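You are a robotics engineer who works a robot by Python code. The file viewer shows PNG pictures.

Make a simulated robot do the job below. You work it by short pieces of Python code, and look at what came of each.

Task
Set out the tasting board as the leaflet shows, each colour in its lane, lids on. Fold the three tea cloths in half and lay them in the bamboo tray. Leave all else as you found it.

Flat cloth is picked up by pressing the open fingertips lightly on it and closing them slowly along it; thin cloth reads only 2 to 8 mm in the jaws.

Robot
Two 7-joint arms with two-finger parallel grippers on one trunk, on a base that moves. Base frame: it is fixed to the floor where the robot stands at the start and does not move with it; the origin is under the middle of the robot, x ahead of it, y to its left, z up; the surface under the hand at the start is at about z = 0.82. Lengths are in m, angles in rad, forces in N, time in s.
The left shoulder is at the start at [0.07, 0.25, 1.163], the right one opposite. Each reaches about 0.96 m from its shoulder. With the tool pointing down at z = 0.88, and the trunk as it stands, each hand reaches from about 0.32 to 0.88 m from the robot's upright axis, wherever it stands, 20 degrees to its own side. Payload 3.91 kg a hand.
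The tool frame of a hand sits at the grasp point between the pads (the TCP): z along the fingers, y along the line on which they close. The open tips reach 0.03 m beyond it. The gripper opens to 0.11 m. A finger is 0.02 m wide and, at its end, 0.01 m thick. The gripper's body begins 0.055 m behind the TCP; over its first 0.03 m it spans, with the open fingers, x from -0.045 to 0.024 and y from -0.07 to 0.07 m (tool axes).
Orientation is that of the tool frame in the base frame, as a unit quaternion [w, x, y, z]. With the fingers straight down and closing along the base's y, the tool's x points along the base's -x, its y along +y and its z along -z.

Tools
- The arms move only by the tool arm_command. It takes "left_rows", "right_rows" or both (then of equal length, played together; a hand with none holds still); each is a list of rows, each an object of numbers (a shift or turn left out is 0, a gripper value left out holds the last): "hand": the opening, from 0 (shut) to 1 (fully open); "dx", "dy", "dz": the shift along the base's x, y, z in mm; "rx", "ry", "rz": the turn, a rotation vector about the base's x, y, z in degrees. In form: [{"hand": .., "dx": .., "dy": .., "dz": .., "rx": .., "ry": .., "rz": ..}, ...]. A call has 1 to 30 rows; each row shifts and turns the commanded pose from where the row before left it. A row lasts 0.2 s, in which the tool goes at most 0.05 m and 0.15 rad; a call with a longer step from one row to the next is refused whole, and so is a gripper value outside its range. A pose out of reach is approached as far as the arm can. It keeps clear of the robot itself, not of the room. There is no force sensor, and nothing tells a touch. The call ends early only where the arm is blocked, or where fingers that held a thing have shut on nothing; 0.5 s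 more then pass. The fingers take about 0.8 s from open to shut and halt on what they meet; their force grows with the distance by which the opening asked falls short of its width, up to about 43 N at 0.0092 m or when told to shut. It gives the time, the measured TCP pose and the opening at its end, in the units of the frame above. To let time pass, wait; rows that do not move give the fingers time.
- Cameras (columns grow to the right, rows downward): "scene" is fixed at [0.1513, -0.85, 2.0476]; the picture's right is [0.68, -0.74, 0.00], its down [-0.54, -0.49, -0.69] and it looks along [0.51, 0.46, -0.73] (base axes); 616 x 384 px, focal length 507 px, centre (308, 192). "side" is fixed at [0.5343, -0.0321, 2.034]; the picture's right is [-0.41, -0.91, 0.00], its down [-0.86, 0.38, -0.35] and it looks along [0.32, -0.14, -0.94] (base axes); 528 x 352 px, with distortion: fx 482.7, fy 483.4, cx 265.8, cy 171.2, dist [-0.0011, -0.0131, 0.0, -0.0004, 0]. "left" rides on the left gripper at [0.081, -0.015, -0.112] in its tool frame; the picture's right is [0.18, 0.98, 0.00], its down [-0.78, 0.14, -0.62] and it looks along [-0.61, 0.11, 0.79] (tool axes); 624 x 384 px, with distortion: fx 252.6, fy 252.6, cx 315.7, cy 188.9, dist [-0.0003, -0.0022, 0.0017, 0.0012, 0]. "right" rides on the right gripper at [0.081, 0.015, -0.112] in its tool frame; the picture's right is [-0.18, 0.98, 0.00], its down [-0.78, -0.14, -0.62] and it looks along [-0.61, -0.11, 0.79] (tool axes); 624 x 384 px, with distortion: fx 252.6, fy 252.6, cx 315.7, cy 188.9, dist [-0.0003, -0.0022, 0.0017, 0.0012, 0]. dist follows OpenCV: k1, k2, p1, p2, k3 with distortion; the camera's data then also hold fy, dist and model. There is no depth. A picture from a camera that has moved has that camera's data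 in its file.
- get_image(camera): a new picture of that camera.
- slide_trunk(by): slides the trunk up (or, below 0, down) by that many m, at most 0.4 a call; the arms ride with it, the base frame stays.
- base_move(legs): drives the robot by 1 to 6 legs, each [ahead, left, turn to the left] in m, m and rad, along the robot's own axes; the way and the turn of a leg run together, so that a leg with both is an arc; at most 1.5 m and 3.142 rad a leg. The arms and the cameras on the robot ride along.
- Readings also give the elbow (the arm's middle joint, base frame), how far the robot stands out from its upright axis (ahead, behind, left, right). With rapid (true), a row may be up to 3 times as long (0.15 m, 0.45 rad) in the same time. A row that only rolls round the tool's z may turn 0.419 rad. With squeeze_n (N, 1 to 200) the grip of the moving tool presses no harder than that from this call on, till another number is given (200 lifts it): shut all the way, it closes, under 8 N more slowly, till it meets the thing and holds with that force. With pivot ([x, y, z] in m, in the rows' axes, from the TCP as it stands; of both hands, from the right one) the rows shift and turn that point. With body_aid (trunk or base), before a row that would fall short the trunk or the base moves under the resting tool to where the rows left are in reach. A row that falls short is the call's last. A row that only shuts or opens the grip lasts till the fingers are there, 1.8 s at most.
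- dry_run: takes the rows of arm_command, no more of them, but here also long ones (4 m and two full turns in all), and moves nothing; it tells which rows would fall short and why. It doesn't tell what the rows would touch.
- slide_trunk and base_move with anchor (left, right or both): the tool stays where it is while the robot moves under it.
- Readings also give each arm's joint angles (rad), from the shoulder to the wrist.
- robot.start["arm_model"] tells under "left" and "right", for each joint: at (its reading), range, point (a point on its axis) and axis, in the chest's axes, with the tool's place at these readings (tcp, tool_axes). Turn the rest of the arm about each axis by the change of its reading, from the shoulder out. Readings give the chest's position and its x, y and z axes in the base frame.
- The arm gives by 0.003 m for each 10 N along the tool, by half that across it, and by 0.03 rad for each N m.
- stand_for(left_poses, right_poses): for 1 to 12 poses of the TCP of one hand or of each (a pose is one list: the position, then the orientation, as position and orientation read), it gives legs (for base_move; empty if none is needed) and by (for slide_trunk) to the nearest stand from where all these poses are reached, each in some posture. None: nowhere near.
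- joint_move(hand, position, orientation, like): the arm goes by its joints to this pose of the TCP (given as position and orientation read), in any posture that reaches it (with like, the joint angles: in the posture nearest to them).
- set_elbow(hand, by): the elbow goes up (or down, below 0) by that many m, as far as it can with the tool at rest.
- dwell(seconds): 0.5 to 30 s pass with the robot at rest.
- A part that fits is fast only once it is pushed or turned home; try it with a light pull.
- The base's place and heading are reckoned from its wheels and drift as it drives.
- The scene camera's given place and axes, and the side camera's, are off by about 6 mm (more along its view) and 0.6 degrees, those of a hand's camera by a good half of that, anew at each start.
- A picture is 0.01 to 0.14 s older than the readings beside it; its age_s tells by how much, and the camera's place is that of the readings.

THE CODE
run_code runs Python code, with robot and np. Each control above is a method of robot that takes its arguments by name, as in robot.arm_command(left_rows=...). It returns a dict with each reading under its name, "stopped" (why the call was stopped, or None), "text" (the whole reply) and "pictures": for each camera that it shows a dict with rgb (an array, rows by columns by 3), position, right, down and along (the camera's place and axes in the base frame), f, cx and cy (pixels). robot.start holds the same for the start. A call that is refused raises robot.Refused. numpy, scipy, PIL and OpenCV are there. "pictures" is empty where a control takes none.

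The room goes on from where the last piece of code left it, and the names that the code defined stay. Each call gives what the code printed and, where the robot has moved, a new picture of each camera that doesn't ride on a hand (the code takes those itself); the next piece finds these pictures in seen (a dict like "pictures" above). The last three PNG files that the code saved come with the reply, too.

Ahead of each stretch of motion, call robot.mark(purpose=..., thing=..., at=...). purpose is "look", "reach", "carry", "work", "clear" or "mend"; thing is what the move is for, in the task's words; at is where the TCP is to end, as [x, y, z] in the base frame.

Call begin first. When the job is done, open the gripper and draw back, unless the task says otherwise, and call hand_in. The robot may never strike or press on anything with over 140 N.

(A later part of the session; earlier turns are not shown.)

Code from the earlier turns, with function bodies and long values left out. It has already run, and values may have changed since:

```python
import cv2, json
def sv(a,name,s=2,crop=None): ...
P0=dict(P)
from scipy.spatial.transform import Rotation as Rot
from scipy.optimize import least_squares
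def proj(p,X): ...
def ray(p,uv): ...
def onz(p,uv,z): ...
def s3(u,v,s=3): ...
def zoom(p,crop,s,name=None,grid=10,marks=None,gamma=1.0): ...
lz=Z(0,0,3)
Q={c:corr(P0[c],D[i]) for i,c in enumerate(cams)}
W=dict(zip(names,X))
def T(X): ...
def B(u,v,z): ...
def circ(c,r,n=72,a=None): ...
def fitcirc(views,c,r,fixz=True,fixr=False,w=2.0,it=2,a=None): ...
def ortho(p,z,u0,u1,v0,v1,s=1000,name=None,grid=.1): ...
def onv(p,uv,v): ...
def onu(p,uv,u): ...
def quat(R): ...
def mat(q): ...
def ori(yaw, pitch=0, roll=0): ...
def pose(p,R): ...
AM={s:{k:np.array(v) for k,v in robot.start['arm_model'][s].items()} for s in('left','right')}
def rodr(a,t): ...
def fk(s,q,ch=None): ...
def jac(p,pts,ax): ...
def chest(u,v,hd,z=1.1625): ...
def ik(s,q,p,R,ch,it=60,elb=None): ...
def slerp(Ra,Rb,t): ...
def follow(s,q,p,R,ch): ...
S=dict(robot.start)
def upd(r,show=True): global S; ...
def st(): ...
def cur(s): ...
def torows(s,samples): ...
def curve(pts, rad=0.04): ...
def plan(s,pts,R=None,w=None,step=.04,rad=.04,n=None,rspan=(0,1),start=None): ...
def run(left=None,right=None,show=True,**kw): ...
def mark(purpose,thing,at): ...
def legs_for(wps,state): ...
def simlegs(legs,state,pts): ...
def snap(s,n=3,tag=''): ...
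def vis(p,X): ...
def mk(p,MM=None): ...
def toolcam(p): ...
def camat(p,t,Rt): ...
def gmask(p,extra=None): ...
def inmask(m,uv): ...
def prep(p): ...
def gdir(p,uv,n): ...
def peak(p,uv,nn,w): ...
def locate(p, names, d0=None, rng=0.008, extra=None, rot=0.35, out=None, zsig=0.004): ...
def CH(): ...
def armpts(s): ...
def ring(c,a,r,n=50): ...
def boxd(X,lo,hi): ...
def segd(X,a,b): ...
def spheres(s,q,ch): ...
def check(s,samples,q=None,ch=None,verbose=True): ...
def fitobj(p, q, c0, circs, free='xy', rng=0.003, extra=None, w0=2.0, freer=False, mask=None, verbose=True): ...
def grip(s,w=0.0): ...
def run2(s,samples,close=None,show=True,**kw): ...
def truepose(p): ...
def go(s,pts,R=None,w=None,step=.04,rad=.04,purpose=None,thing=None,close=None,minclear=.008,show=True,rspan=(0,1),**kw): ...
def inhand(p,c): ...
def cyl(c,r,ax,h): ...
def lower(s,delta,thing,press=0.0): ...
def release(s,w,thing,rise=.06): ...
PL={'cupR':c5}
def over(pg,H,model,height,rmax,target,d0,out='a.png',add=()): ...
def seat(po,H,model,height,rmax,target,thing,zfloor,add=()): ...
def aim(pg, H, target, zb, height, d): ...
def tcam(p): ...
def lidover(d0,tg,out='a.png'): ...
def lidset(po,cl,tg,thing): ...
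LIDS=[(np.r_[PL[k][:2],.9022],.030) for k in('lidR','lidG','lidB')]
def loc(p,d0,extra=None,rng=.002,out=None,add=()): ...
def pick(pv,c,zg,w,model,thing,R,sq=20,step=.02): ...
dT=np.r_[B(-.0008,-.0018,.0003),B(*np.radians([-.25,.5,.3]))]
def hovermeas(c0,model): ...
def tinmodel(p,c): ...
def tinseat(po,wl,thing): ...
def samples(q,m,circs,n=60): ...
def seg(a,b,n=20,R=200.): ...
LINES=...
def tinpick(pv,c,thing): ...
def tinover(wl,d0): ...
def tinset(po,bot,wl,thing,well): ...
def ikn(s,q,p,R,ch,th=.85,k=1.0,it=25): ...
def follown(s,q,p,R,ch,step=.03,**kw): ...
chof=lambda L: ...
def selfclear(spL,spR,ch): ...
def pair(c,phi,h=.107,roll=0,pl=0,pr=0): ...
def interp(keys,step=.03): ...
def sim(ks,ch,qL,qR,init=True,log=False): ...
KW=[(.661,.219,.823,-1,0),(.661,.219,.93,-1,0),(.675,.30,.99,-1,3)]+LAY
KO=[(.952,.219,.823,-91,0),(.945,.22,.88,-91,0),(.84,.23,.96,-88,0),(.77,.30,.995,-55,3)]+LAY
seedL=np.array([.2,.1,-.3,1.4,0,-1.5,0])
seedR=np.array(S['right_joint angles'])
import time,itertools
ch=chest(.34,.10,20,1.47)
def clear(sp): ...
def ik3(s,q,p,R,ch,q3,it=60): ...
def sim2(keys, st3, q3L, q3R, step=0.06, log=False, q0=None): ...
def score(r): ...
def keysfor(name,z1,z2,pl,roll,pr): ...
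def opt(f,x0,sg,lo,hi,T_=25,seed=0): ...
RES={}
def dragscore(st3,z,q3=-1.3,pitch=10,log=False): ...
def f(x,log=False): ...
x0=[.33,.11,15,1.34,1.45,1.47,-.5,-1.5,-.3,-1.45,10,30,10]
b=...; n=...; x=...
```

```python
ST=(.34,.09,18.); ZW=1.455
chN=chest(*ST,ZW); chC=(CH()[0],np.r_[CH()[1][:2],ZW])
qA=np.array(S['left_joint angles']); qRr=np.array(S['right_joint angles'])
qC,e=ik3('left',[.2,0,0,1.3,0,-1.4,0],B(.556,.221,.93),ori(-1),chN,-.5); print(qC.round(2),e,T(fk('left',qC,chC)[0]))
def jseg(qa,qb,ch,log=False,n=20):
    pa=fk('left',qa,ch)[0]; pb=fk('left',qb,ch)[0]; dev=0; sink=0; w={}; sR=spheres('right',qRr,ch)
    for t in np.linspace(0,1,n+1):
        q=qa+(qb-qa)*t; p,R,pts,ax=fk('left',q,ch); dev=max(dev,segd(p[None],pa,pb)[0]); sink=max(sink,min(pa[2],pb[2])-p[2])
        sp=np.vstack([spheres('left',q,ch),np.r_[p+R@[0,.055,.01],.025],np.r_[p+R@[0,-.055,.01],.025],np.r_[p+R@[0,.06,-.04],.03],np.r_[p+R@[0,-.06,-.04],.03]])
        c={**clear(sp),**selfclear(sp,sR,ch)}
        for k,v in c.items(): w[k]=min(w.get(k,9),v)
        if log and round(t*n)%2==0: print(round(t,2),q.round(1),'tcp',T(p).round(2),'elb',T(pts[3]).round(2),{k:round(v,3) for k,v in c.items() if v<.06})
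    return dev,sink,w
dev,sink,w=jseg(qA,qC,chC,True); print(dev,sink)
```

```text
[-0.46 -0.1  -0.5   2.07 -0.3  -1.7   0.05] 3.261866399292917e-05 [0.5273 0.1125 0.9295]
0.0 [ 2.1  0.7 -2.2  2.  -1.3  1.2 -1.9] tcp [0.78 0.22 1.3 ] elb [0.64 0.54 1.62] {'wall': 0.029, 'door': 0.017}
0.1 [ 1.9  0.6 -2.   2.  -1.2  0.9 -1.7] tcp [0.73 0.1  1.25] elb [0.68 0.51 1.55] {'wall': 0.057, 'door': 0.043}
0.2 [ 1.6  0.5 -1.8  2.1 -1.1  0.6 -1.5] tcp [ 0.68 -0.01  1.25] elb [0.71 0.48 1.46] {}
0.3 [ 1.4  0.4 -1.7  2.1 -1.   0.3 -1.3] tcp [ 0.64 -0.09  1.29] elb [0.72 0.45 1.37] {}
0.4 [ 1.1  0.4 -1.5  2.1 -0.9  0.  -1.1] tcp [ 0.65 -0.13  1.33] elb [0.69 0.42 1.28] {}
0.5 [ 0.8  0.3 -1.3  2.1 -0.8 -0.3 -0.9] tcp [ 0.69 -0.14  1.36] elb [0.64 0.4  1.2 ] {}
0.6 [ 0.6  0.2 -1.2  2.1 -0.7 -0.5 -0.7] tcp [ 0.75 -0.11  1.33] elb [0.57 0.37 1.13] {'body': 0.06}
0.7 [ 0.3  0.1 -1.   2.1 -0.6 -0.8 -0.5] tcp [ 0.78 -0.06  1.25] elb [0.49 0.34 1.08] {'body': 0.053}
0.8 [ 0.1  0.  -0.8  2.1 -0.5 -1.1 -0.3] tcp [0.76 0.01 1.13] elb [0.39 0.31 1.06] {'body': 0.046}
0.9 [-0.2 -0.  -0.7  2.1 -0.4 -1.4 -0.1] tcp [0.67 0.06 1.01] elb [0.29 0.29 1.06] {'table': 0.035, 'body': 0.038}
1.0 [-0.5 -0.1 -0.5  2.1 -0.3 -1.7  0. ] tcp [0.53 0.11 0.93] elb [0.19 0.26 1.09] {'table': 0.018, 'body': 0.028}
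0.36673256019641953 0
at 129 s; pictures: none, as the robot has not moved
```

```python
qC,e=ik3('left',[.2,0,0,1.3,0,-1.4,0],B(.558,.221,.945),ori(-1),chN,-.5)
qB=qA+(qC-qA)*.5
for a,b in((qA,qB),(qB,qC)):
    dev,sink,w=jseg(a,b,chC); print(round(dev,3),round(sink,3),{k:round(v,3) for k,v in w.items() if v<.05}); assert dev<.18
mark('clear','red tin (rise with the trunk)',cur('right')[0]+[0,0,ZW-S['chest position'][2]])
upd(robot.slide_trunk(by=ZW-S['chest position'][2]))
def jmove(s,q,thing,purpose='reach'):
    p,R,pts,ax=fk(s,q,CH()); mark(purpose,thing,p)
    r=upd(robot.joint_move(hand=s,position=[float(a) for a in p],orientation=quat(R),like=[float(a) for a in q])); print('wanted',np.round(q,2)); return r
jmove('left',qB,'white tea cloth (bring the left elbow down, away from the door)')
```

```text
0.097 0.047 {'wall': 0.029, 'door': 0.017}
0.153 0 {'table': -0.004, 'body': 0.026}
left T [0.7822 0.2199 1.2917] w 0.1099 q [ 2.13  0.66 -2.17  2.05 -1.27  1.18 -1.93] elb [0.637 0.537 1.619]
right T [ 0.5903 -0.2036  0.992 ] w 0.062 q [ 1.05  1.05 -1.94  2.26 -2.36  1.17 -1.51] elb [ 0.524 -0.532  1.341]
t 131.1 base [0.2792, -0.0414, -0.373] chest z 1.4554
Traceback (most recent call last):
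  File "code61", line 11, in <module>
    jmove('left',qB,'white tea cloth (bring the left elbow down, away from the door)')
    ~~~~~^^^^^^^^^^^^^^^^^^^^^^^^^^^^^^^^^^^^^^^^^^^^^^^^^^^^^^^^^^^^^^^^^^^^^^^^^^^^^
  File "code61", line 10, in jmove
    r=upd(robot.joint_move(hand=s,position=[float(a) for a in p],orientation=quat(R),like=[float(a) for a in q])); print('wanted',np.round(q,2)); return r
          ~~~~~~~~~~~~~~~~^^^^^^^^^^^^^^^^^^^^^^^^^^^^^^^^^^^^^^^^^^^^^^^^^^^^^^^^^^^^^^^^^^^^^^^^^^^^^^^^^^^^^^
Refused: it found no way there; nothing moved
at 131 s; pictures: scene, side
```

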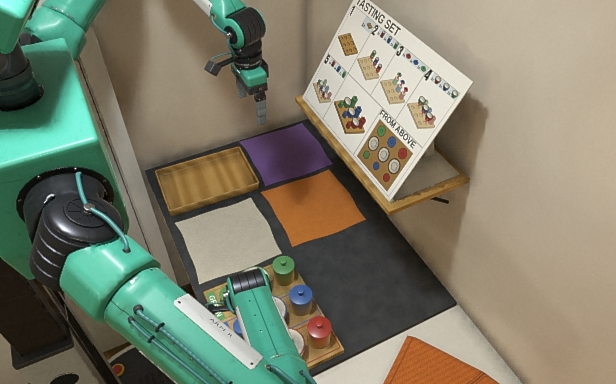

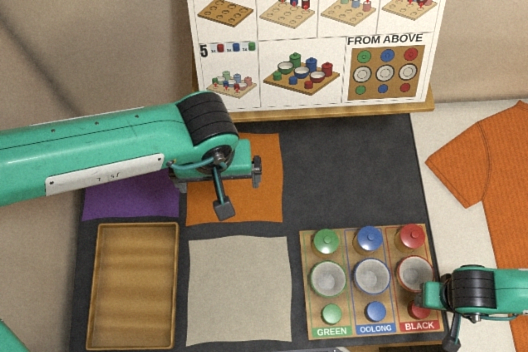

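```python
qA=np.array(S['left_joint angles']); qRr=np.array(S['right_joint angles']); chC=CH()
qC,e=ik3('left',[.2,0,0,1.3,0,-1.4,0],B(.565,.235,.955),ori(-1,8),chN,-.45); print(qC.round(2),e)
def fB(q,log=False):
    m=[]
    for a,b in((qA,q),(q,qC)):
        dev,sink,w=jseg(a,b,chC,n=8)
        if log: print(round(dev,3),round(sink,3),{k:round(v,3) for k,v in w.items() if v<.2})
        m+=[(.2-dev)*.5,(.05-sink),w['arms']-.1,w['shelf']-.03,w['table']+.01,w['body']+.02,w['wall']+.02,w['door']+.03]
    m.append((abs(q[5])-.25)*.2); m=np.array(m)
    return -np.log(np.exp(-m/.008).sum())*.008-.004*(np.abs(q-qA).sum()+np.abs(q-qC).sum()-np.abs(qA-qC).sum())
lo,hi=AM['left']['range'].T
best=None
for t,sd_ in((.35,0),(.6,1)):
    q,b,n=opt(fB,qA+(qC-qA)*t,[.15]*7,lo+.35,hi-.35,T_=15,seed=sd_); print(q.round(2),round(b,3),T(fk('left',q,chC)[0]).round(2)); fB(q,True)
    if best is None or b>best[1]: best=(q,b)
qB=best[0]
```

```text
[-0.53 -0.14 -0.45  2.17 -0.34 -1.58 -0.05] 3.0718546206731645e-07
[ 1.59  0.65 -1.57  2.04 -1.27  0.6  -1.06] 0.021 [0.76 0.01 1.36]
0.031 0.003 {'shelf': 0.13, 'wall': 0.03, 'door': 0.018, 'body': 0.107}
0.112 0 {'shelf': 0.087, 'strut': 0.196, 'wall': 0.037, 'door': 0.033, 'handle': 0.067, 'table': 0.014, 'arms': 0.146, 'body': 0.021}
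[ 1.17  0.6  -1.35  2.16 -0.36 -0.55 -1.31] 0.02 [ 0.82 -0.    1.42]
0.116 0.01 {'shelf': 0.119, 'wall': 0.03, 'door': 0.018, 'arms': 0.18, 'body': 0.102}
0.095 0 {'shelf': 0.078, 'strut': 0.199, 'wall': 0.054, 'door': 0.038, 'handle': 0.042, 'table': 0.014, 'arms': 0.141, 'body': 0.021}
at 131 s; pictures: none, as the robot has not moved
```

```python
jseg(qA,qB,chC,True,n=6); print(); jseg(qB,qC,chC,True,n=20)
jmove('left',qB,'white tea cloth (bring the left elbow down, away from the door)')
```

```text
0.0 [ 2.1  0.7 -2.2  2.  -1.3  1.2 -1.9] tcp [0.78 0.22 1.29] elb [0.64 0.54 1.62] {'wall': 0.03, 'door': 0.018}
0.33 [ 2.   0.7 -2.   2.  -1.3  1.  -1.6] tcp [0.77 0.13 1.29] elb [0.66 0.53 1.57] {'wall': 0.033, 'door': 0.025}
0.67 [ 1.8  0.7 -1.8  2.  -1.3  0.8 -1.4] tcp [0.76 0.06 1.32] elb [0.68 0.53 1.52] {'wall': 0.035, 'door': 0.03}
1.0 [ 1.6  0.6 -1.6  2.  -1.3  0.6 -1.1] tcp [0.76 0.01 1.36] elb [0.69 0.53 1.46] {'wall': 0.037, 'door': 0.033}

0.0 [ 1.6  0.6 -1.6  2.  -1.3  0.6 -1.1] tcp [0.76 0.01 1.36] elb [0.69 0.53 1.46] {'wall': 0.037, 'door': 0.033}
0.1 [ 1.4  0.6 -1.5  2.1 -1.2  0.4 -1. ] tcp [ 0.73 -0.05  1.37] elb [0.7  0.5  1.39] {'door': 0.05}
0.2 [ 1.2  0.5 -1.3  2.1 -1.1  0.2 -0.9] tcp [ 0.71 -0.08  1.4 ] elb [0.69 0.48 1.32] {}
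0.3 [ 1.   0.4 -1.2  2.1 -1.  -0.1 -0.8] tcp [ 0.72 -0.08  1.41] elb [0.66 0.45 1.24] {}
0.4 [ 0.7  0.3 -1.1  2.1 -0.9 -0.3 -0.7] tcp [ 0.75 -0.07  1.41] elb [0.62 0.42 1.18] {}
0.5 [ 0.5  0.3 -1.   2.1 -0.8 -0.5 -0.6] tcp [ 0.78 -0.04  1.37] elb [0.56 0.39 1.12] {}
0.6 [ 0.3  0.2 -0.9  2.1 -0.7 -0.7 -0.5] tcp [ 0.8  -0.01  1.3 ] elb [0.49 0.36 1.08] {'body': 0.058}
0.7 [ 0.1  0.1 -0.8  2.1 -0.6 -0.9 -0.4] tcp [0.8  0.03 1.21] elb [0.41 0.33 1.06] {'handle': 0.057, 'body': 0.051}
0.8 [-0.1  0.  -0.7  2.1 -0.5 -1.1 -0.3] tcp [0.75 0.07 1.11] elb [0.32 0.3  1.06] {'body': 0.043}
0.9 [-0.3 -0.1 -0.6  2.2 -0.4 -1.4 -0.2] tcp [0.66 0.1  1.02] elb [0.24 0.27 1.07] {'table': 0.044, 'body': 0.034}
1.0 [-0.5 -0.1 -0.4  2.2 -0.3 -1.6 -0. ] tcp [0.54 0.12 0.95] elb [0.17 0.25 1.11] {'table': 0.014, 'body': 0.021}
left T [0.7632 0.0081 1.3636] w 0.1099 q [ 1.56  0.65 -1.53  2.05 -1.3   0.62 -1.05] elb [0.684 0.531 1.454]
right T [ 0.5898 -0.2035  0.9925] w 0.062 q [ 1.05  1.05 -1.94  2.27 -2.36  1.17 -1.51] elb [ 0.524 -0.532  1.342]
t 133.2 base [0.2792, -0.0414, -0.373] chest z 1.4551
wanted [ 1.59  0.65 -1.57  2.04 -1.27  0.6  -1.06]
at 133 s; pictures: scene, side
```

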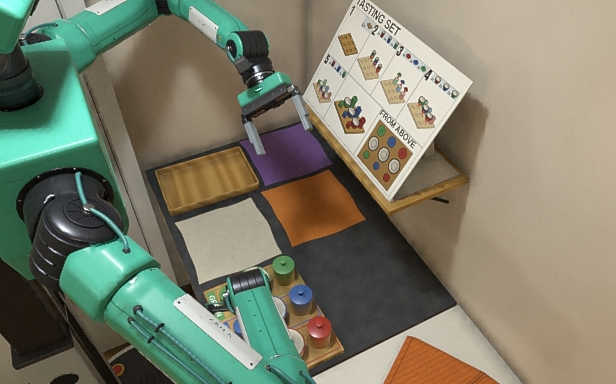

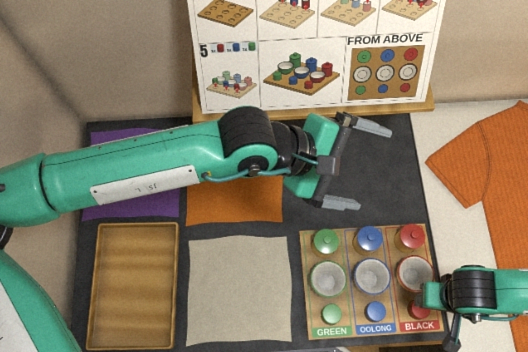

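```python
dev,sink,w=jseg(np.array(S['left_joint angles']),qC,CH()); print(dev,sink,{k:round(v,3) for k,v in w.items() if v<.1})
jmove('left',qC,'white tea cloth')
```

```text
0.11490882559307314 0 {'shelf': 0.081, 'wall': 0.035, 'door': 0.032, 'handle': 0.055, 'table': 0.014, 'body': 0.021}
left T [0.5414 0.1222 0.9547] w 0.1099 q [-0.53 -0.13 -0.45  2.18 -0.33 -1.58 -0.04] elb [0.164 0.248 1.106]
right T [ 0.5896 -0.2038  0.9925] w 0.062 q [ 1.05  1.04 -1.94  2.26 -2.35  1.17 -1.51] elb [ 0.525 -0.531  1.341]
t 138.4 base [0.2792, -0.0414, -0.373] chest z 1.4549
wanted [-0.53 -0.14 -0.45  2.17 -0.34 -1.58 -0.05]
at 138 s; pictures: scene, side
```

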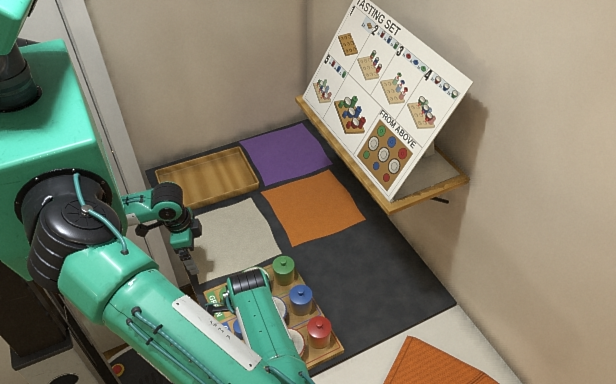

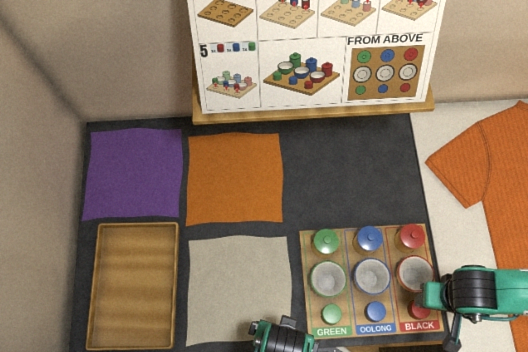

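```python
SD0=snap('side',10); SC0=snap('scene',10)
def clothmask(im,name):
    a=im.astype(float); r,g,b=a[...,0],a[...,1],a[...,2]; s=r+g+b+1e-6
    if name=='P': return (b/s>.38)&(r/s>.27)&(g/s<.285)&(s>90)
    if name=='O': return (r/s>.49)&(b/s<.2)&(g/s<.345)&(s>110)
    return (s>380)&(b/s>.26)&(r/s<.39)
def outline(p,name,box,z=.824,s=1000):
    im=np.array(ortho(p,z,*box,s=s,grid=0)); m=clothmask(im,name).astype(np.uint8); n,lab,stt,_=cv2.connectedComponentsWithStats(m); m=lab==1+stt[1:,4].argmax()
    us=np.linspace(box[1],box[0],m.shape[0]); vs=np.linspace(box[3],box[2],m.shape[1]); return m,us,vs
for name,box in(('W',(.5,.81,.07,.36)),('O',(.8,1.12,.06,.355)),('P',(.845,1.14,.35,.63))):
    m,us,vs=outline(P0['side'] if False else SD0,name,box) if name!='W' else outline(Q['scene'],name,box)
    uu=us[m.any(1)]; print(name,'u',uu.min().round(3),uu.max().round(3))
    for f_ in(.08,.3,.5,.7,.92):
        i=np.abs(us-(uu.min()+f_*np.ptp(uu))).argmin(); vv=vs[m[i]]; print('   u',us[i].round(3),'v',vv.min().round(3),vv.max().round(3),'mid',((vv.min()+vv.max())/2).round(4))
    j=np.abs(vs-(vv.min()+vv.max())/2).argmin(); print('   mid line ends',us[m[:,j]].min().round(4),us[m[:,j]].max().round(4))
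legs=legs_for([ST],S['robot x, y, heading']); print(legs)
o=simlegs(legs,S['robot x, y, heading'],[S['left_elbow'],S['left_position'],S['right_position'],S['right_elbow']]); print(o[4::5,:,:2].reshape(-1,10).round(3))
mark('reach','white tea cloth (turn toward the tray)',B(.565,.235,.955))
upd(robot.base_move(legs=legs))
pL=snap('left'); pR=snap('right')
sv(np.vstack([pL['rgb'][:290],pR['rgb'][:290]]),'a.png',2.5)
```

```text
W u 0.533 0.796
   u 0.554 v 0.098 0.34 mid 0.219
   u 0.612 v 0.093 0.227 mid 0.1598
   u 0.665 v 0.087 0.298 mid 0.1924
   u 0.717 v 0.088 0.336 mid 0.212
   u 0.775 v 0.091 0.338 mid 0.2145
   mid line ends 0.5411 0.795
O u 0.827 1.088
   u 0.848 v 0.099 0.344 mid 0.2215
   u 0.905 v 0.095 0.342 mid 0.2185
   u 0.957 v 0.089 0.34 mid 0.2145
   u 1.01 v 0.09 0.336 mid 0.213
   u 1.067 v 0.091 0.339 mid 0.215
   mid line ends 0.8341 1.0879
P u 0.853 1.118
   u 0.874 v 0.366 0.615 mid 0.4905
   u 0.933 v 0.362 0.613 mid 0.4875
   u 0.985 v 0.354 0.611 mid 0.4825
   u 1.038 v 0.356 0.605 mid 0.4805
   u 1.097 v 0.364 0.609 mid 0.4865
   mid line ends 0.8611 1.1178
[[0.0682, 0.0206, 0.3273]]
[[ 0.293  0.065  0.166  0.244  0.552  0.149  0.627 -0.172  0.589 -0.503]
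 [ 0.309  0.072  0.168  0.24   0.561  0.177  0.662 -0.137  0.651 -0.47 ]
 [ 0.325  0.08   0.171  0.236  0.567  0.206  0.693 -0.099  0.71  -0.432]
 [ 0.34   0.09   0.174  0.232  0.571  0.235  0.722 -0.059  0.765 -0.389]]
left T [0.5738 0.2329 0.954 ] w 0.1099 q [-0.51 -0.09 -0.48  2.18 -0.31 -1.6   0.  ] elb [0.178 0.25  1.1  ]
right T [ 0.7232 -0.061   0.9925] w 0.062 q [ 1.05  1.04 -1.94  2.26 -2.35  1.17 -1.51] elb [ 0.765 -0.393  1.341]
t 141.0 base [0.3524, -0.0376, -0.052] chest z 1.4551
at 141 s; pictures: scene, side, a.png
```

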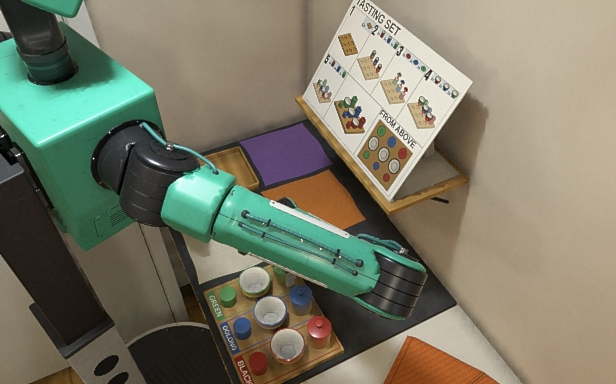

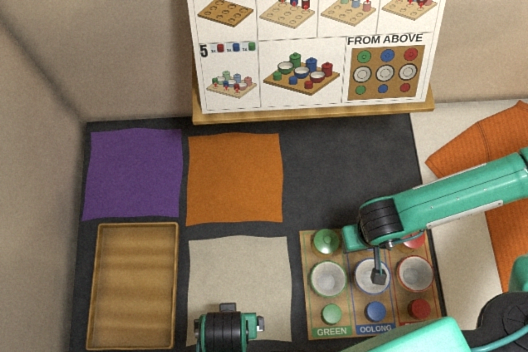

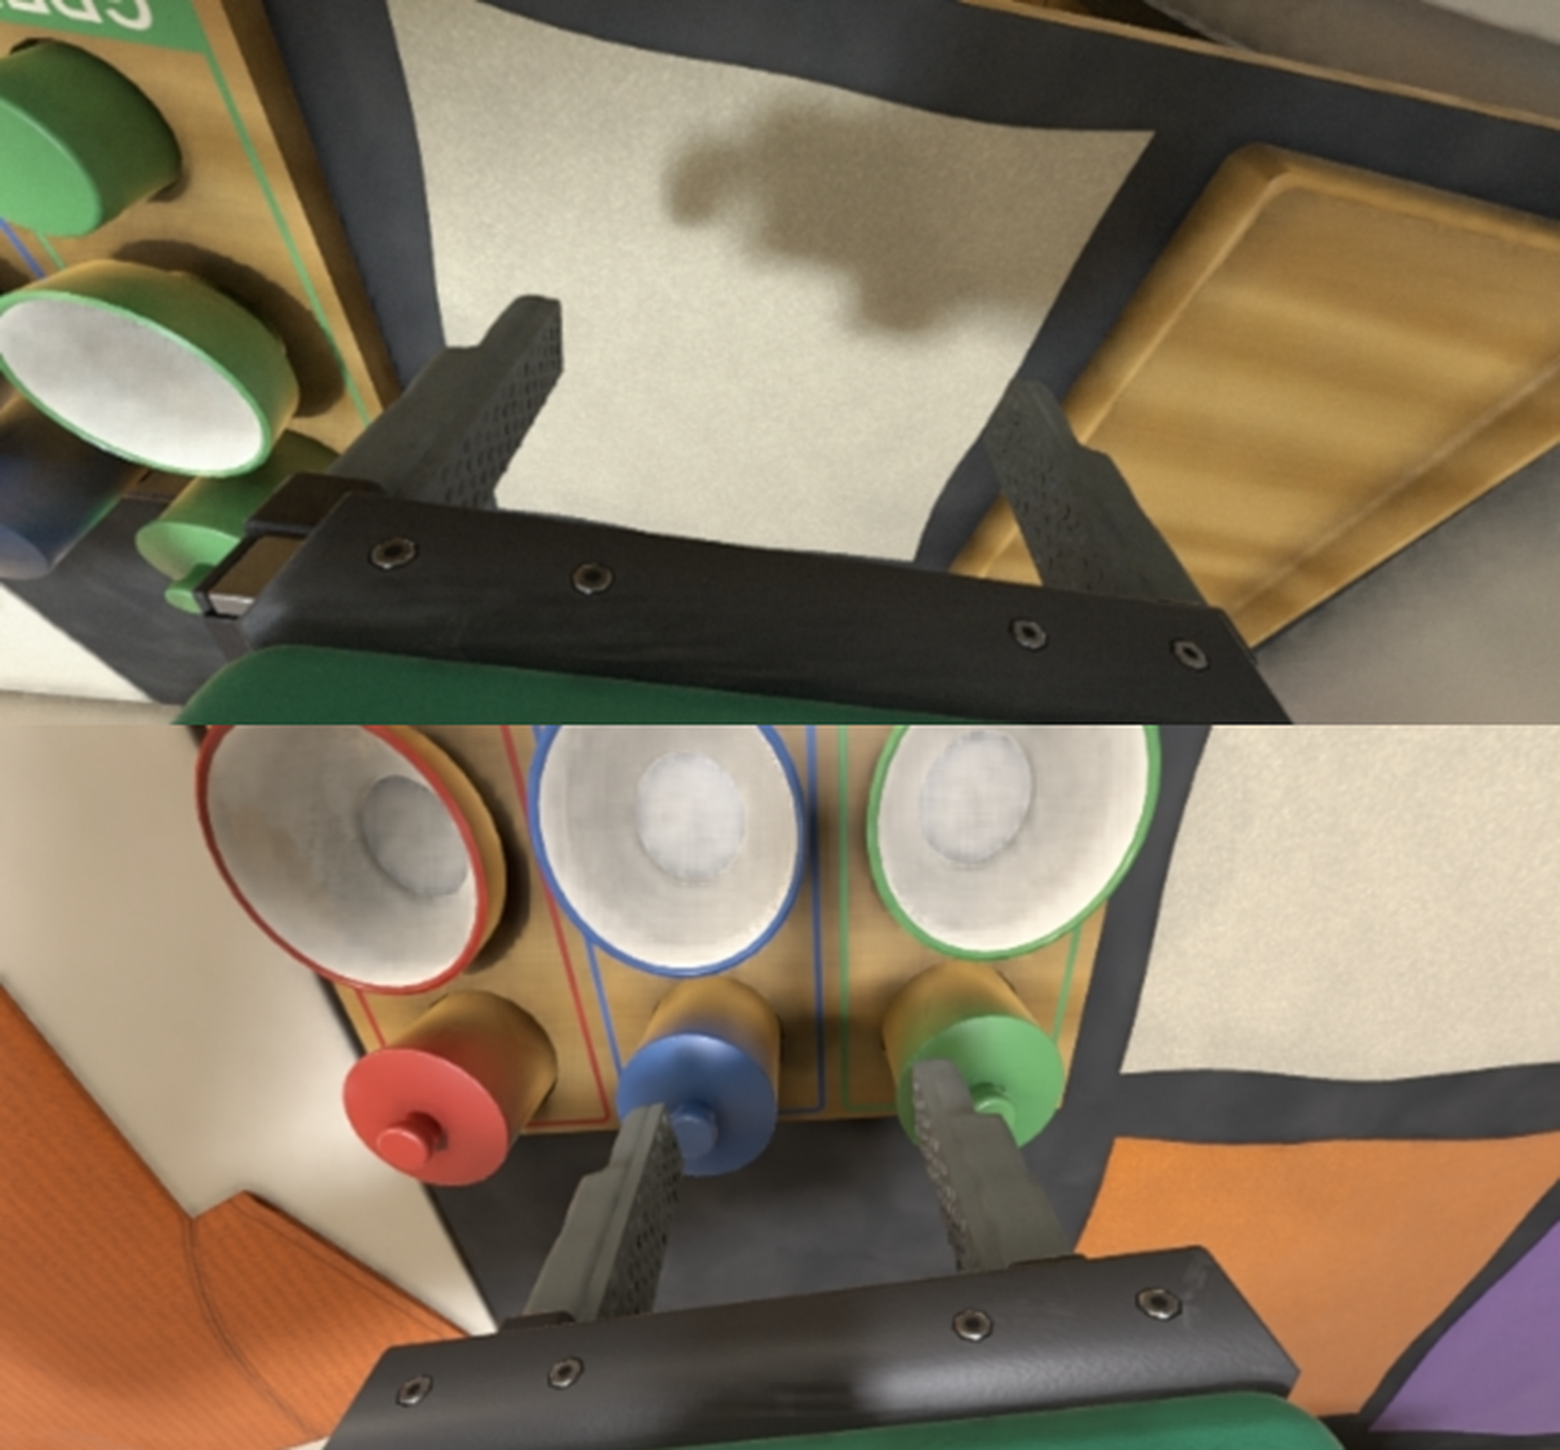

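```python
prep(SD0)
def edgesegs(p,a,b,z=.8238,n=12,w=4):
    a=np.array(a);b=np.array(b); t=np.linspace(.04,.96,n*3); X=a+t[:,None]*(b-a); X[:,2]=z
    uv=proj(p,X); d=uv[-1]-uv[0]; nn=np.tile(np.array([d[1],-d[0]])/np.linalg.norm(d),(len(uv),1)); e,ok=peak(p,uv,nn,w); Y=onz(p,e[ok],z)
    f=np.polyfit(t[ok],Y,6); tt=np.linspace(t[ok][0],t[ok][-1],n+1); return np.stack([np.polyval(f[:,k],tt) for k in range(3)],1)
OUT={}
for c in 'wop':
    for e,(a,b) in dict(F=('FL','FR'),N=('NL','NR'),L=('NL','FL'),R=('NR','FR')).items():
        OUT[c+e]=edgesegs(SD0,W[c+a],W[c+b],w=3.2)
sc0=dict(Q['scene']); prep(sc0); OUT['wN']=edgesegs(sc0,W['wNL'],W['wNR'],w=3.2)
def osegs(keys): return [seg(a,b,4) for k in keys for a,b in zip(OUT[k][:-1],OUT[k][1:])]
BOWLS=[(np.r_[PL[k][:2],.8865],.0431) for k in('bowlR','bowlG','bowlB')]
qL=locate(pL,osegs(['wN','wL','wR'])+LINES[:1]+LINES[3:4]+BOWLS[1:2],rng=.009,out='a.png')
qR=locate(pR,osegs(['wF','wR','oN','oR'])+LIDS+BOWLS,rng=.009,out='b.png',d0=dT)
for k in('w','o','p'): print(k,'mid-line v near..far',((T(OUT[k+'L'])[:,1]+T(OUT[k+'R'])[:,1])/2).round(3))
Rc,Cc=CH(); sc_=snap('scene')
C_,D_=ray(sc_,[(84,251),(143,222),(46,147),(152,97),(160,170)]); Cl=(C_-Cc)@Rc; Dl=D_@Rc
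for y in(-.16,-.12): print(y,(Cl+Dl*((y-Cl[1])/Dl[:,1])[:,None]).round(3).tolist())
zoom(sc_,(0,0,260,384),4,'c.png',grid=20)
```

```text
locate: told->map shift uvz mm [2.3 1.8 1.5] rot [-0.   -0.01  0.25] n 112 med 0.29
locate: told->map shift uvz mm [-3.3 -4.3  4.2] rot [-0.43  0.87  0.06] n 344 med 0.36
w mid-line v near..far [0.221 0.223 0.221 0.219 0.217 0.216 0.215 0.214 0.213 0.212 0.213 0.215 0.214]
o mid-line v near..far [0.223 0.221 0.221 0.22  0.218 0.217 0.215 0.213 0.213 0.212 0.213 0.214 0.215]
p mid-line v near..far [0.491 0.49  0.489 0.488 0.486 0.485 0.483 0.482 0.481 0.481 0.482 0.483 0.484]
-0.16 [[-0.061, -0.16, -0.142], [0.054, -0.16, -0.159], [-0.042, -0.16, 0.091], [0.137, -0.16, 0.088], [0.116, -0.16, -0.063]]
-0.12 [[-0.055, -0.12, -0.186], [0.068, -0.12, -0.204], [-0.035, -0.12, 0.061], [0.155, -0.12, 0.058], [0.133, -0.12, -0.102]]
at 141 s; pictures: a.png, b.png, c.png
```

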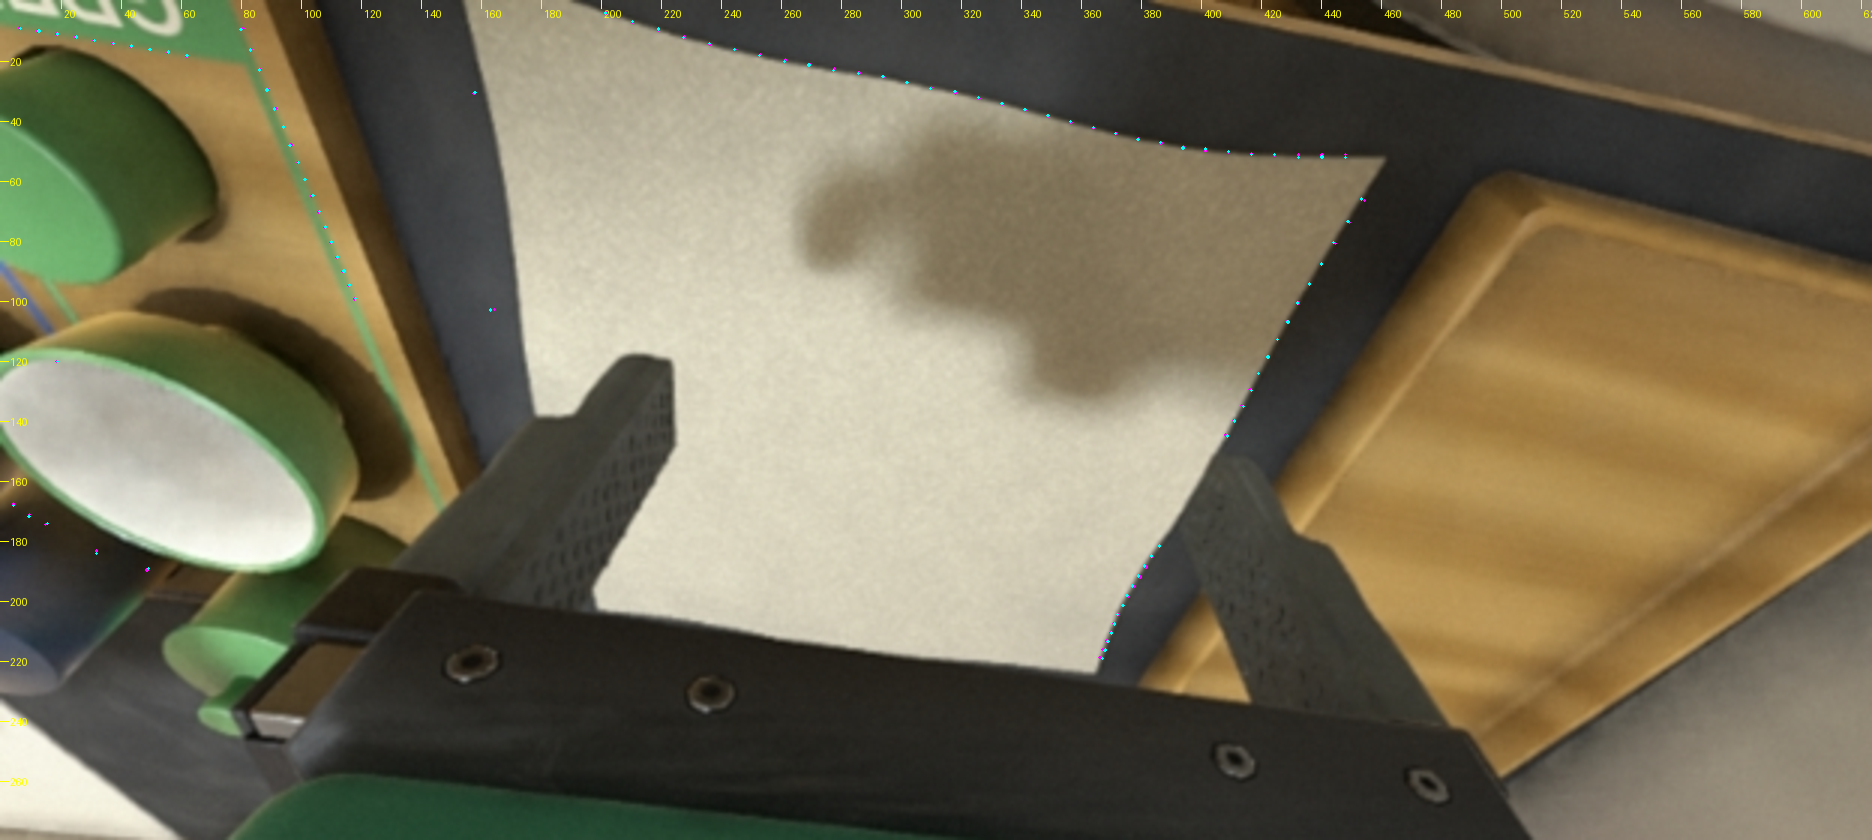

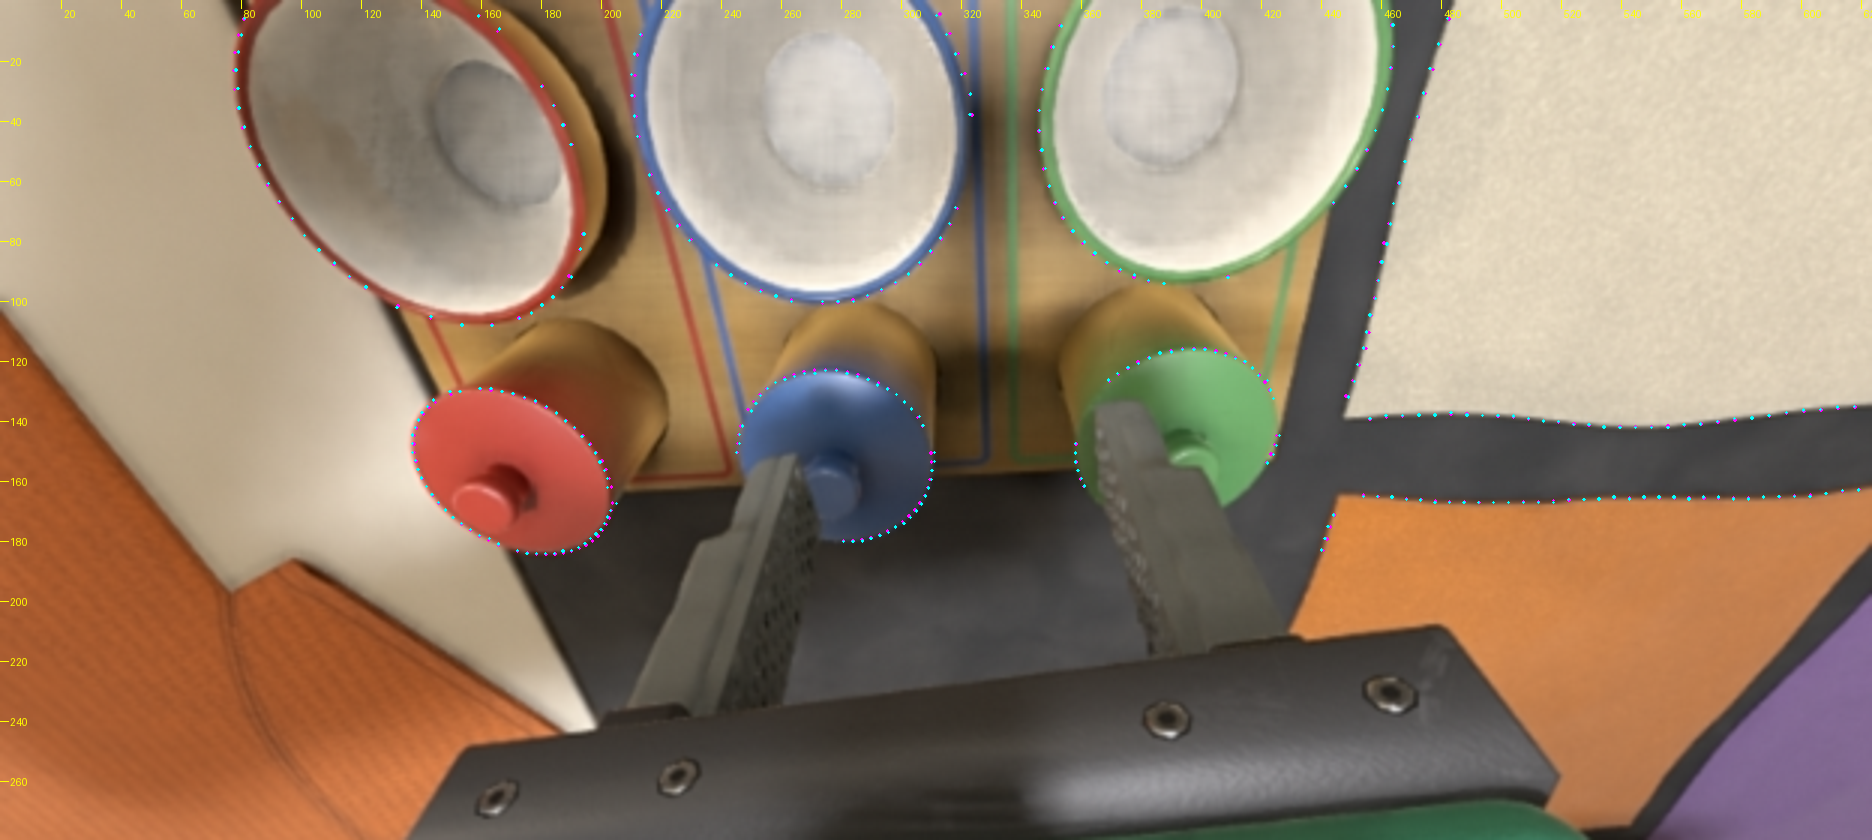

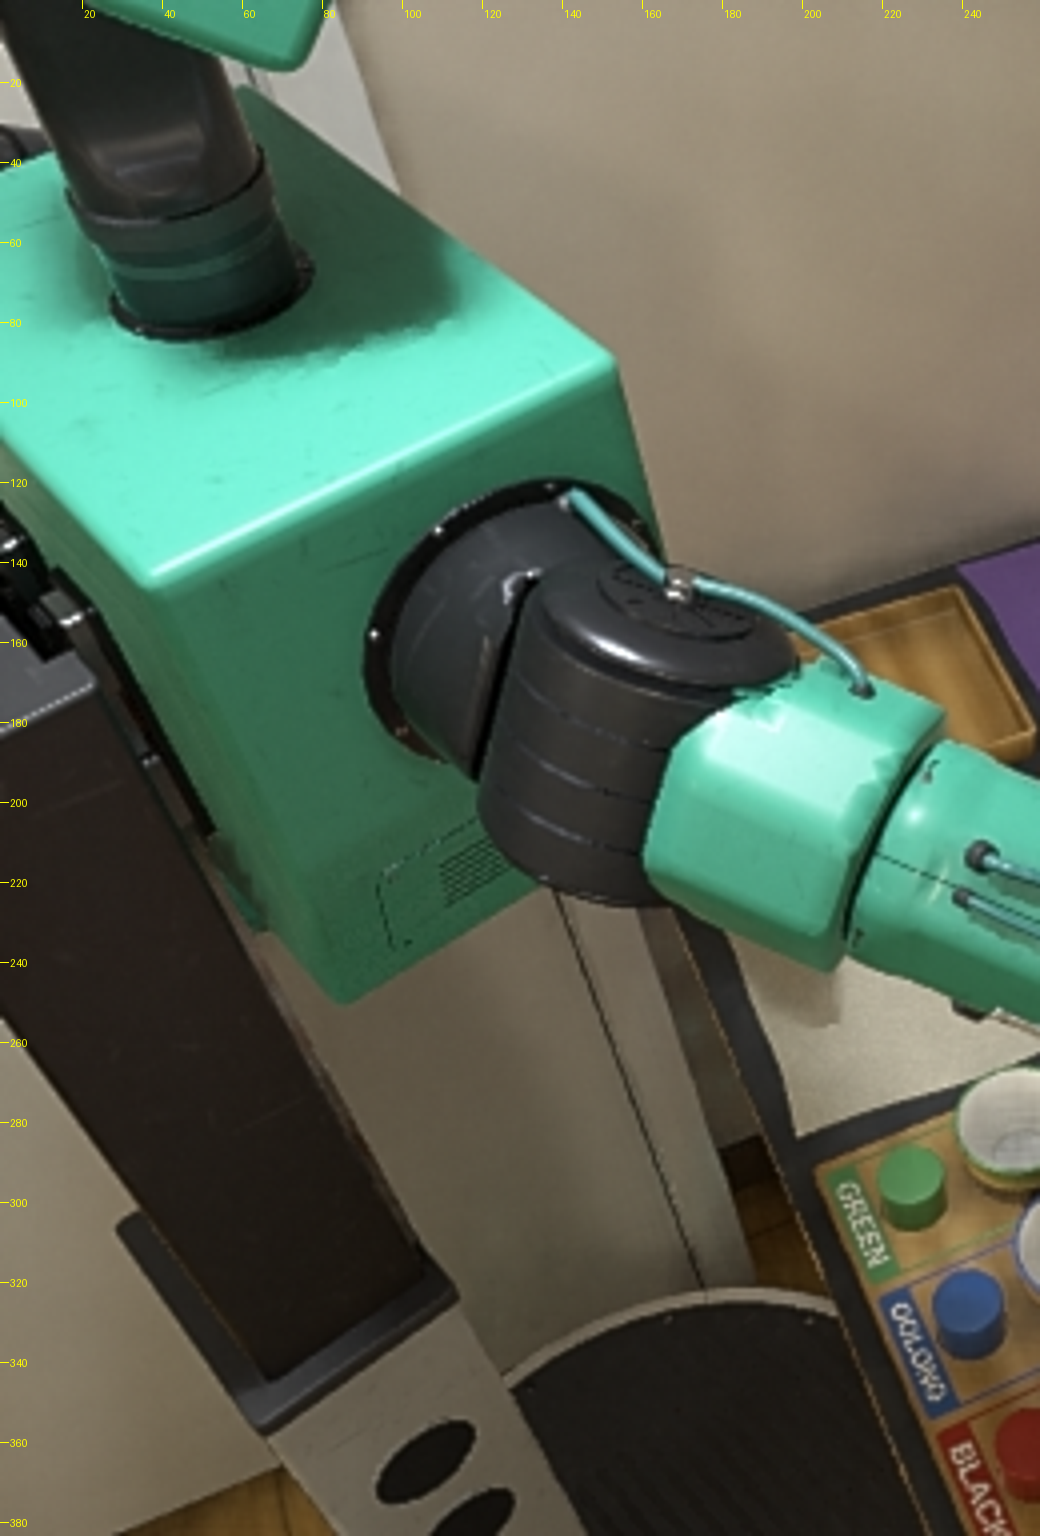

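```python
def locpts(p,obs,rot=.4,d0=None):
    t,Rt=p['tcp']; X=np.array([o[0] for o in obs]); uv=np.array([o[1] for o in obs])
    f=lambda d:np.r_[((proj(camat(p,t+d[:3],Rot.from_rotvec(d[3:]).as_matrix()@Rt),X)-uv)/.7).ravel(),d[3:]/np.radians(rot)]
    so=least_squares(f,np.zeros(6),x_scale=.001); print('pts',(T(so.x[:3])*1000).round(1),np.degrees(T(so.x[3:])).round(2),(so.fun[:-3]*.7).round(1)); return so.x
d=locpts(pL,[(W['wNL'],lz(1387,157)),(W['lblG_L'],lz(245,63)),(np.r_[PL['bowlG'][:2],.8865],lz(162,460))])
BOWLS={k:(np.r_[PL[k][:2],.8865],.0431) for k in('bowlR','bowlG','bowlB')}
qL=locate(pL,osegs(['wN','wL','wR'])+LINES[:1]+LINES[3:4]+[BOWLS['bowlG']],d0=d,rng=.003,out='a.png',zsig=.01)
```

```text
pts [0.8 2.7 6.3] [-1.14 -0.86 -0.07] [-0.7 -0.2  1.1 -1.5 -0.6  2.1]
locate: told->map shift uvz mm [-0.7  0.8  7.8] rot [-0.67 -0.62 -0.03] n 144 med 0.25
at 141 s; pictures: a.png
```

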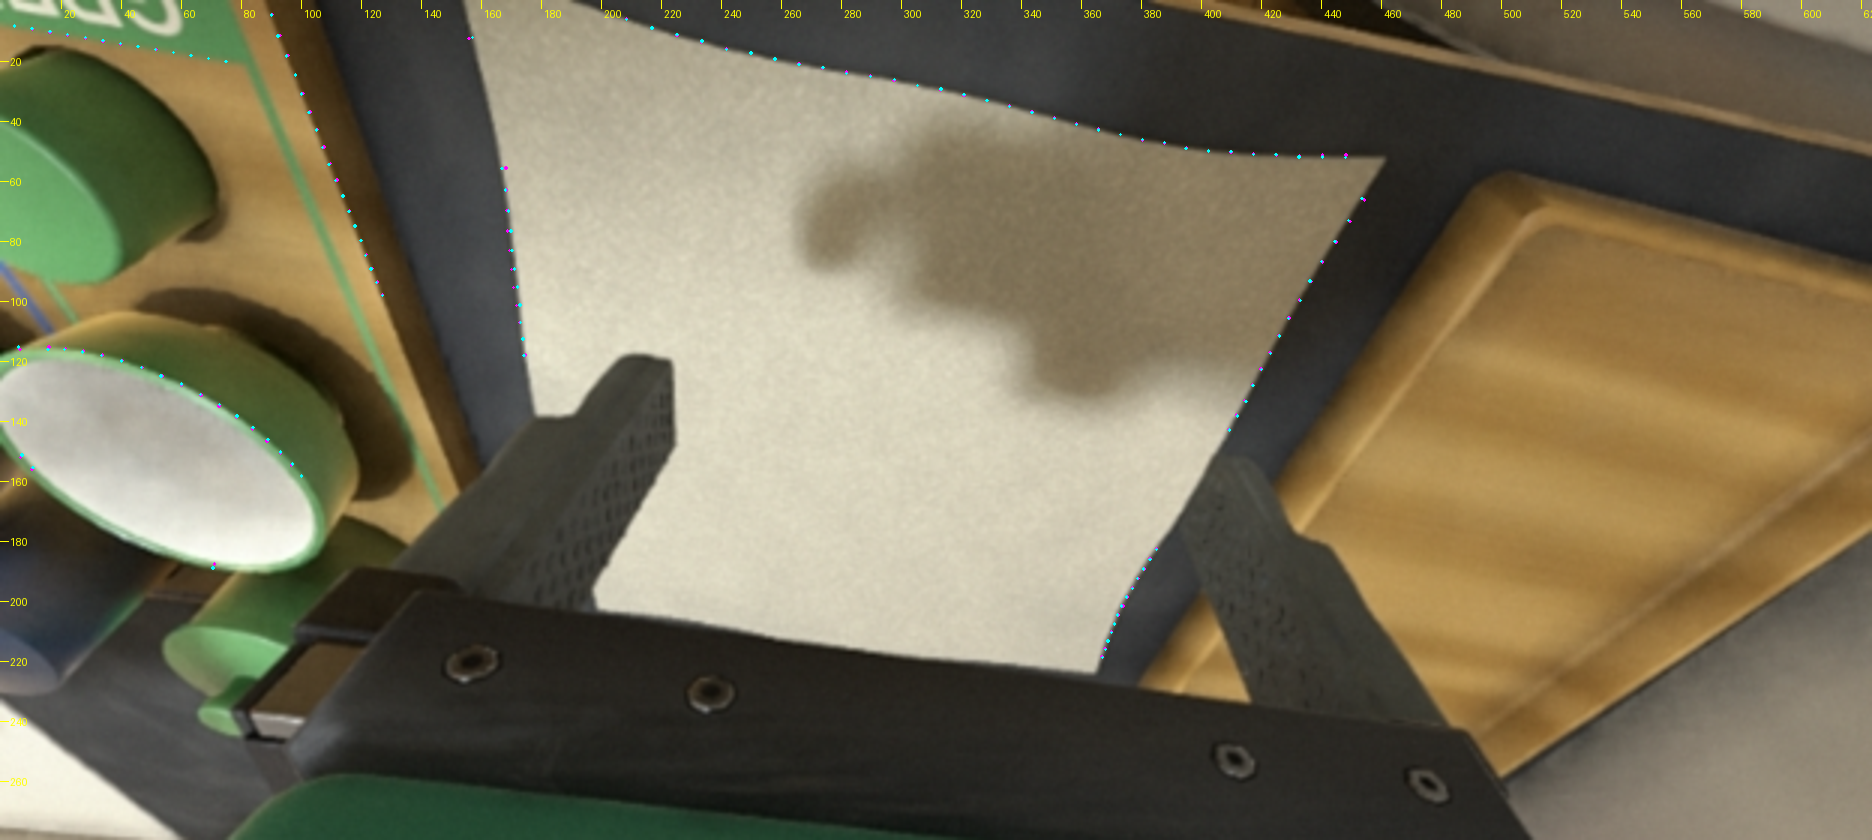

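```python
def selfclear(spL,spR,ch):
    d=np.linalg.norm(spL[:,None,:3]-spR[None,:,:3],axis=2)-spL[:,None,3]-spR[None,:,3]; o={'arms':float(d.min())}
    b=9
    for sp in(spL,spR):
        X=(sp[2:,:3]-ch[1])@ch[0]; r=sp[2:,3]
        b=min(b,(boxd(X,[-.055,-.16,-.155],[.14,.16,.09])-r).min(),(boxd(X,[-.25,-.1,-1.2],[-.07,.1,.1])-r).min(),(boxd(X,[-.05,-.09,.09],[.16,.09,.45])-r).min())
    o['body']=float(b); return o
DD={'left':pL['d'].copy(),'right':np.r_[B(-.003,-.0035,.003),B(*np.radians([-.25,.5,.2]))]}
def told(s,p,R): d=DD[s]; return p-d[:3],Rot.from_rotvec(-d[3:]).as_matrix()@R
def true(s): d=DD[s]; p,R=cur(s); return p+d[:3],Rot.from_rotvec(d[3:]).as_matrix()@R
def check2(SL,SR,q=None,ch=None,log=0):
    ch=CH() if ch is None else ch; qs={};off={}
    for i,s in enumerate(('left','right')):
        qq=np.array(S[s+'_joint angles']); off[s]=cur(s)[0]-fk(s,qq,CH())[0]; qs[s]=qq if q is None else q[i]
    w={};err=0;jl=9; lo,hi=AM['left']['range'].T; n=max(len(SL),len(SR))
    for i in range(n):
        sp={};el={}
        for s,SS in(('left',SL),('right',SR)):
            if i<len(SS):
                qs[s],e,er,pts=ikn(s,qs[s],SS[i][0]-off[s],SS[i][1],ch); err=max(err,e,er*.2)
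            jl=min(jl,(qs[s]-lo).min(),(hi-qs[s]).min()); sp[s]=spheres(s,qs[s],ch); el[s]=T(sp[s][7,:3]).round(2)
        c={**{'L'+k:v for k,v in clear(sp['left']).items()},**{'R'+k:v for k,v in clear(sp['right']).items()},**selfclear(sp['left'],sp['right'],ch)}
        for k,v in c.items(): w[k]=min(w.get(k,9),v)
        if log and i%log==0: print(i,'L',qs['left'].round(1),el['left'],'R',qs['right'].round(1),el['right'],{k:round(v,3) for k,v in c.items() if v<.035})
    print('check2 n',n,'err',round(err,4),'jlim',round(jl,2),{k:round(v,3) for k,v in w.items() if v<.045},'elbows',el['left'],el['right'])
    return (qs['left'],qs['right']),min(v for k,v in w.items() if k!='body'),err
HH=.110
def bipath(keys,step=.025,w=None,rad=.03):
    # keys: u,v,z of the tips' middle, phi, roll, pitch left, pitch right
    K=np.array(keys,float); sc=np.array([1,1,1,.004,.004,.004,.004]); C,L=curve(list(K*sc),rad); n=max(1,int(np.ceil(L[-1]/step)))
    t=np.linspace(0,1,n+1)[1:]; f=t-.3*np.sin(2*np.pi*t)/(2*np.pi); SL=[];SR=[]
    for x in f:
        k=np.array([np.interp(x*L[-1],L,C[:,j]) for j in range(7)])/sc
        a,b=pair(k[:3],k[3],h=HH,roll=k[4],pl=k[5],pr=k[6]); SL.append((*told('left',*a),w)); SR.append((*told('right',*b),w))
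    return SL,SR
def pad(SS,n): return SS+[SS[-1]]*(n-len(SS))
cW=(.668,.217); (a,Ra),(b,Rb_)=pair((*cW,.845),-2.3,h=HH)
a,Ra=told('left',a,Ra); b,Rb_=told('right',b,Rb_)
SR=plan('right',[B(.775,.14,.975),b+[0,0,.04],b],Rb_,w=.046,step=.04,rad=.05); SL=plan('left',[a],Ra,w=.046,n=len(SR))
q1,cl_,e_=check2(SL,SR)
K1=[(*cW,.823,-2.3,0,0,0),(*cW,.93,-2.3,0,4,0),(.675,.26,.985,-2.3,10,10,0),(.688,.44,.99,-2.4,30,10,0),(.688,.53,.97,-2.4,32,10,0),(.687,.52,.935,-2.4,32,10,0),(.687,.415,.84,-2.4,25,8,0)]
check2(*bipath(K1),q=q1,log=3)
```

```text
check2 n 11 err 0.0001 jlim 0.28 {'Rshelf': 0.032, 'body': 0.021} elbows [0.19 0.25 1.09] [ 0.81 -0.12  1.22]
0 L [-0.5 -0.1 -0.5  1.9 -0.3 -1.5  0. ] [0.19 0.25 1.09] R [ 0.9  0.3 -1.8  1.5 -2.2  1.2 -1.4] [ 0.81 -0.12  1.22] {'body': 0.021}
3 L [-0.5 -0.1 -0.5  2.1 -0.3 -1.6  0. ] [0.18 0.25 1.1 ] R [ 1.   0.3 -1.8  1.6 -2.2  1.2 -1.3] [ 0.82 -0.13  1.24] {'body': 0.02}
6 L [-0.5 -0.1 -0.5  2.2 -0.4 -1.7  0. ] [0.17 0.25 1.1 ] R [ 1.1  0.3 -1.7  1.7 -2.1  1.3 -1.3] [ 0.84 -0.14  1.27] {'Rshelf': 0.029, 'body': 0.023}
9 L [-0.5 -0.  -0.5  2.3 -0.5 -1.7 -0. ] [0.17 0.27 1.1 ] R [ 1.1  0.3 -1.7  1.7 -2.2  1.2 -1.3] [ 0.84 -0.12  1.27] {'Rshelf': 0.029, 'body': 0.033}
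12 L [-0.5  0.1 -0.4  2.3 -0.6 -1.7 -0.1] [0.18 0.32 1.09] R [ 1.   0.2 -1.6  1.5 -2.2  1.  -1.3] [ 0.82 -0.07  1.25] {}
15 L [-0.4  0.2 -0.3  2.3 -0.5 -1.6 -0.1] [0.18 0.37 1.09] R [ 1.  -0.  -1.6  1.3 -2.2  0.9 -1.4] [ 0.8  -0.    1.24] {'body': 0.035}
18 L [-0.4  0.2 -0.2  2.1 -0.4 -1.5 -0.1] [0.17 0.39 1.09] R [ 0.9 -0.2 -1.6  1.  -2.2  0.8 -1.5] [0.76 0.05 1.23] {'Ldoor': 0.032, 'Lhandle': 0.033, 'body': 0.017}
21 L [-0.4  0.2 -0.2  2.  -0.5 -1.4  0. ] [0.17 0.36 1.09] R [ 0.9 -0.1 -1.6  1.  -2.2  0.7 -1.5] [0.77 0.02 1.21] {'body': 0.025}
24 L [-0.4  0.1 -0.3  2.  -0.5 -1.4  0.1] [0.18 0.34 1.09] R [ 0.9 -0.  -1.7  1.1 -2.2  0.7 -1.5] [ 0.76 -0.01  1.19] {'body': 0.031}
check2 n 26 err 0.0 jlim 0.19 {'Ldoor': 0.032, 'Lhandle': 0.032, 'Rshelf': 0.029, 'body': 0.017} elbows [0.18 0.33 1.09] [ 0.76 -0.02  1.19]
at 141 s; pictures: none, as the robot has not moved
```

```python
mark('reach','white tea cloth',b)
run(left=SL,right=SR,squeeze_n=200)
pL=snap('left'); pR=snap('right')
qL=locate(pL,osegs(['wN','wL','wR'])+LINES[3:4],d0=DD['left'],rng=.004,out='a.png')
qR=locate(pR,osegs(['wF','wL','wR','oN']),d0=DD['right'],rng=.004,out='b.png')
```

```text
left T [0.5578 0.2206 0.8669] w 0.0469 q [-0.48 -0.1  -0.45  1.92 -0.29 -1.53  0.03] elb [0.19  0.251 1.095]
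right T [0.7802 0.2164 0.8718] w 0.0459 q [ 0.94  0.27 -1.8   1.48 -2.21  1.16 -1.36] elb [ 0.81  -0.119  1.22 ]
t 143.6 base [0.3523, -0.0377, -0.052] chest z 1.4549
locate: told->map shift uvz mm [ 0.5 -3.1  8. ] rot [ 0.29 -0.47  0.16] n 94 med 0.23
locate: told->map shift uvz mm [-2.4 -4.4  1.7] rot [-0.49  1.28  0.17] n 83 med 0.4
at 144 s; pictures: scene, side, a.png, b.png
```

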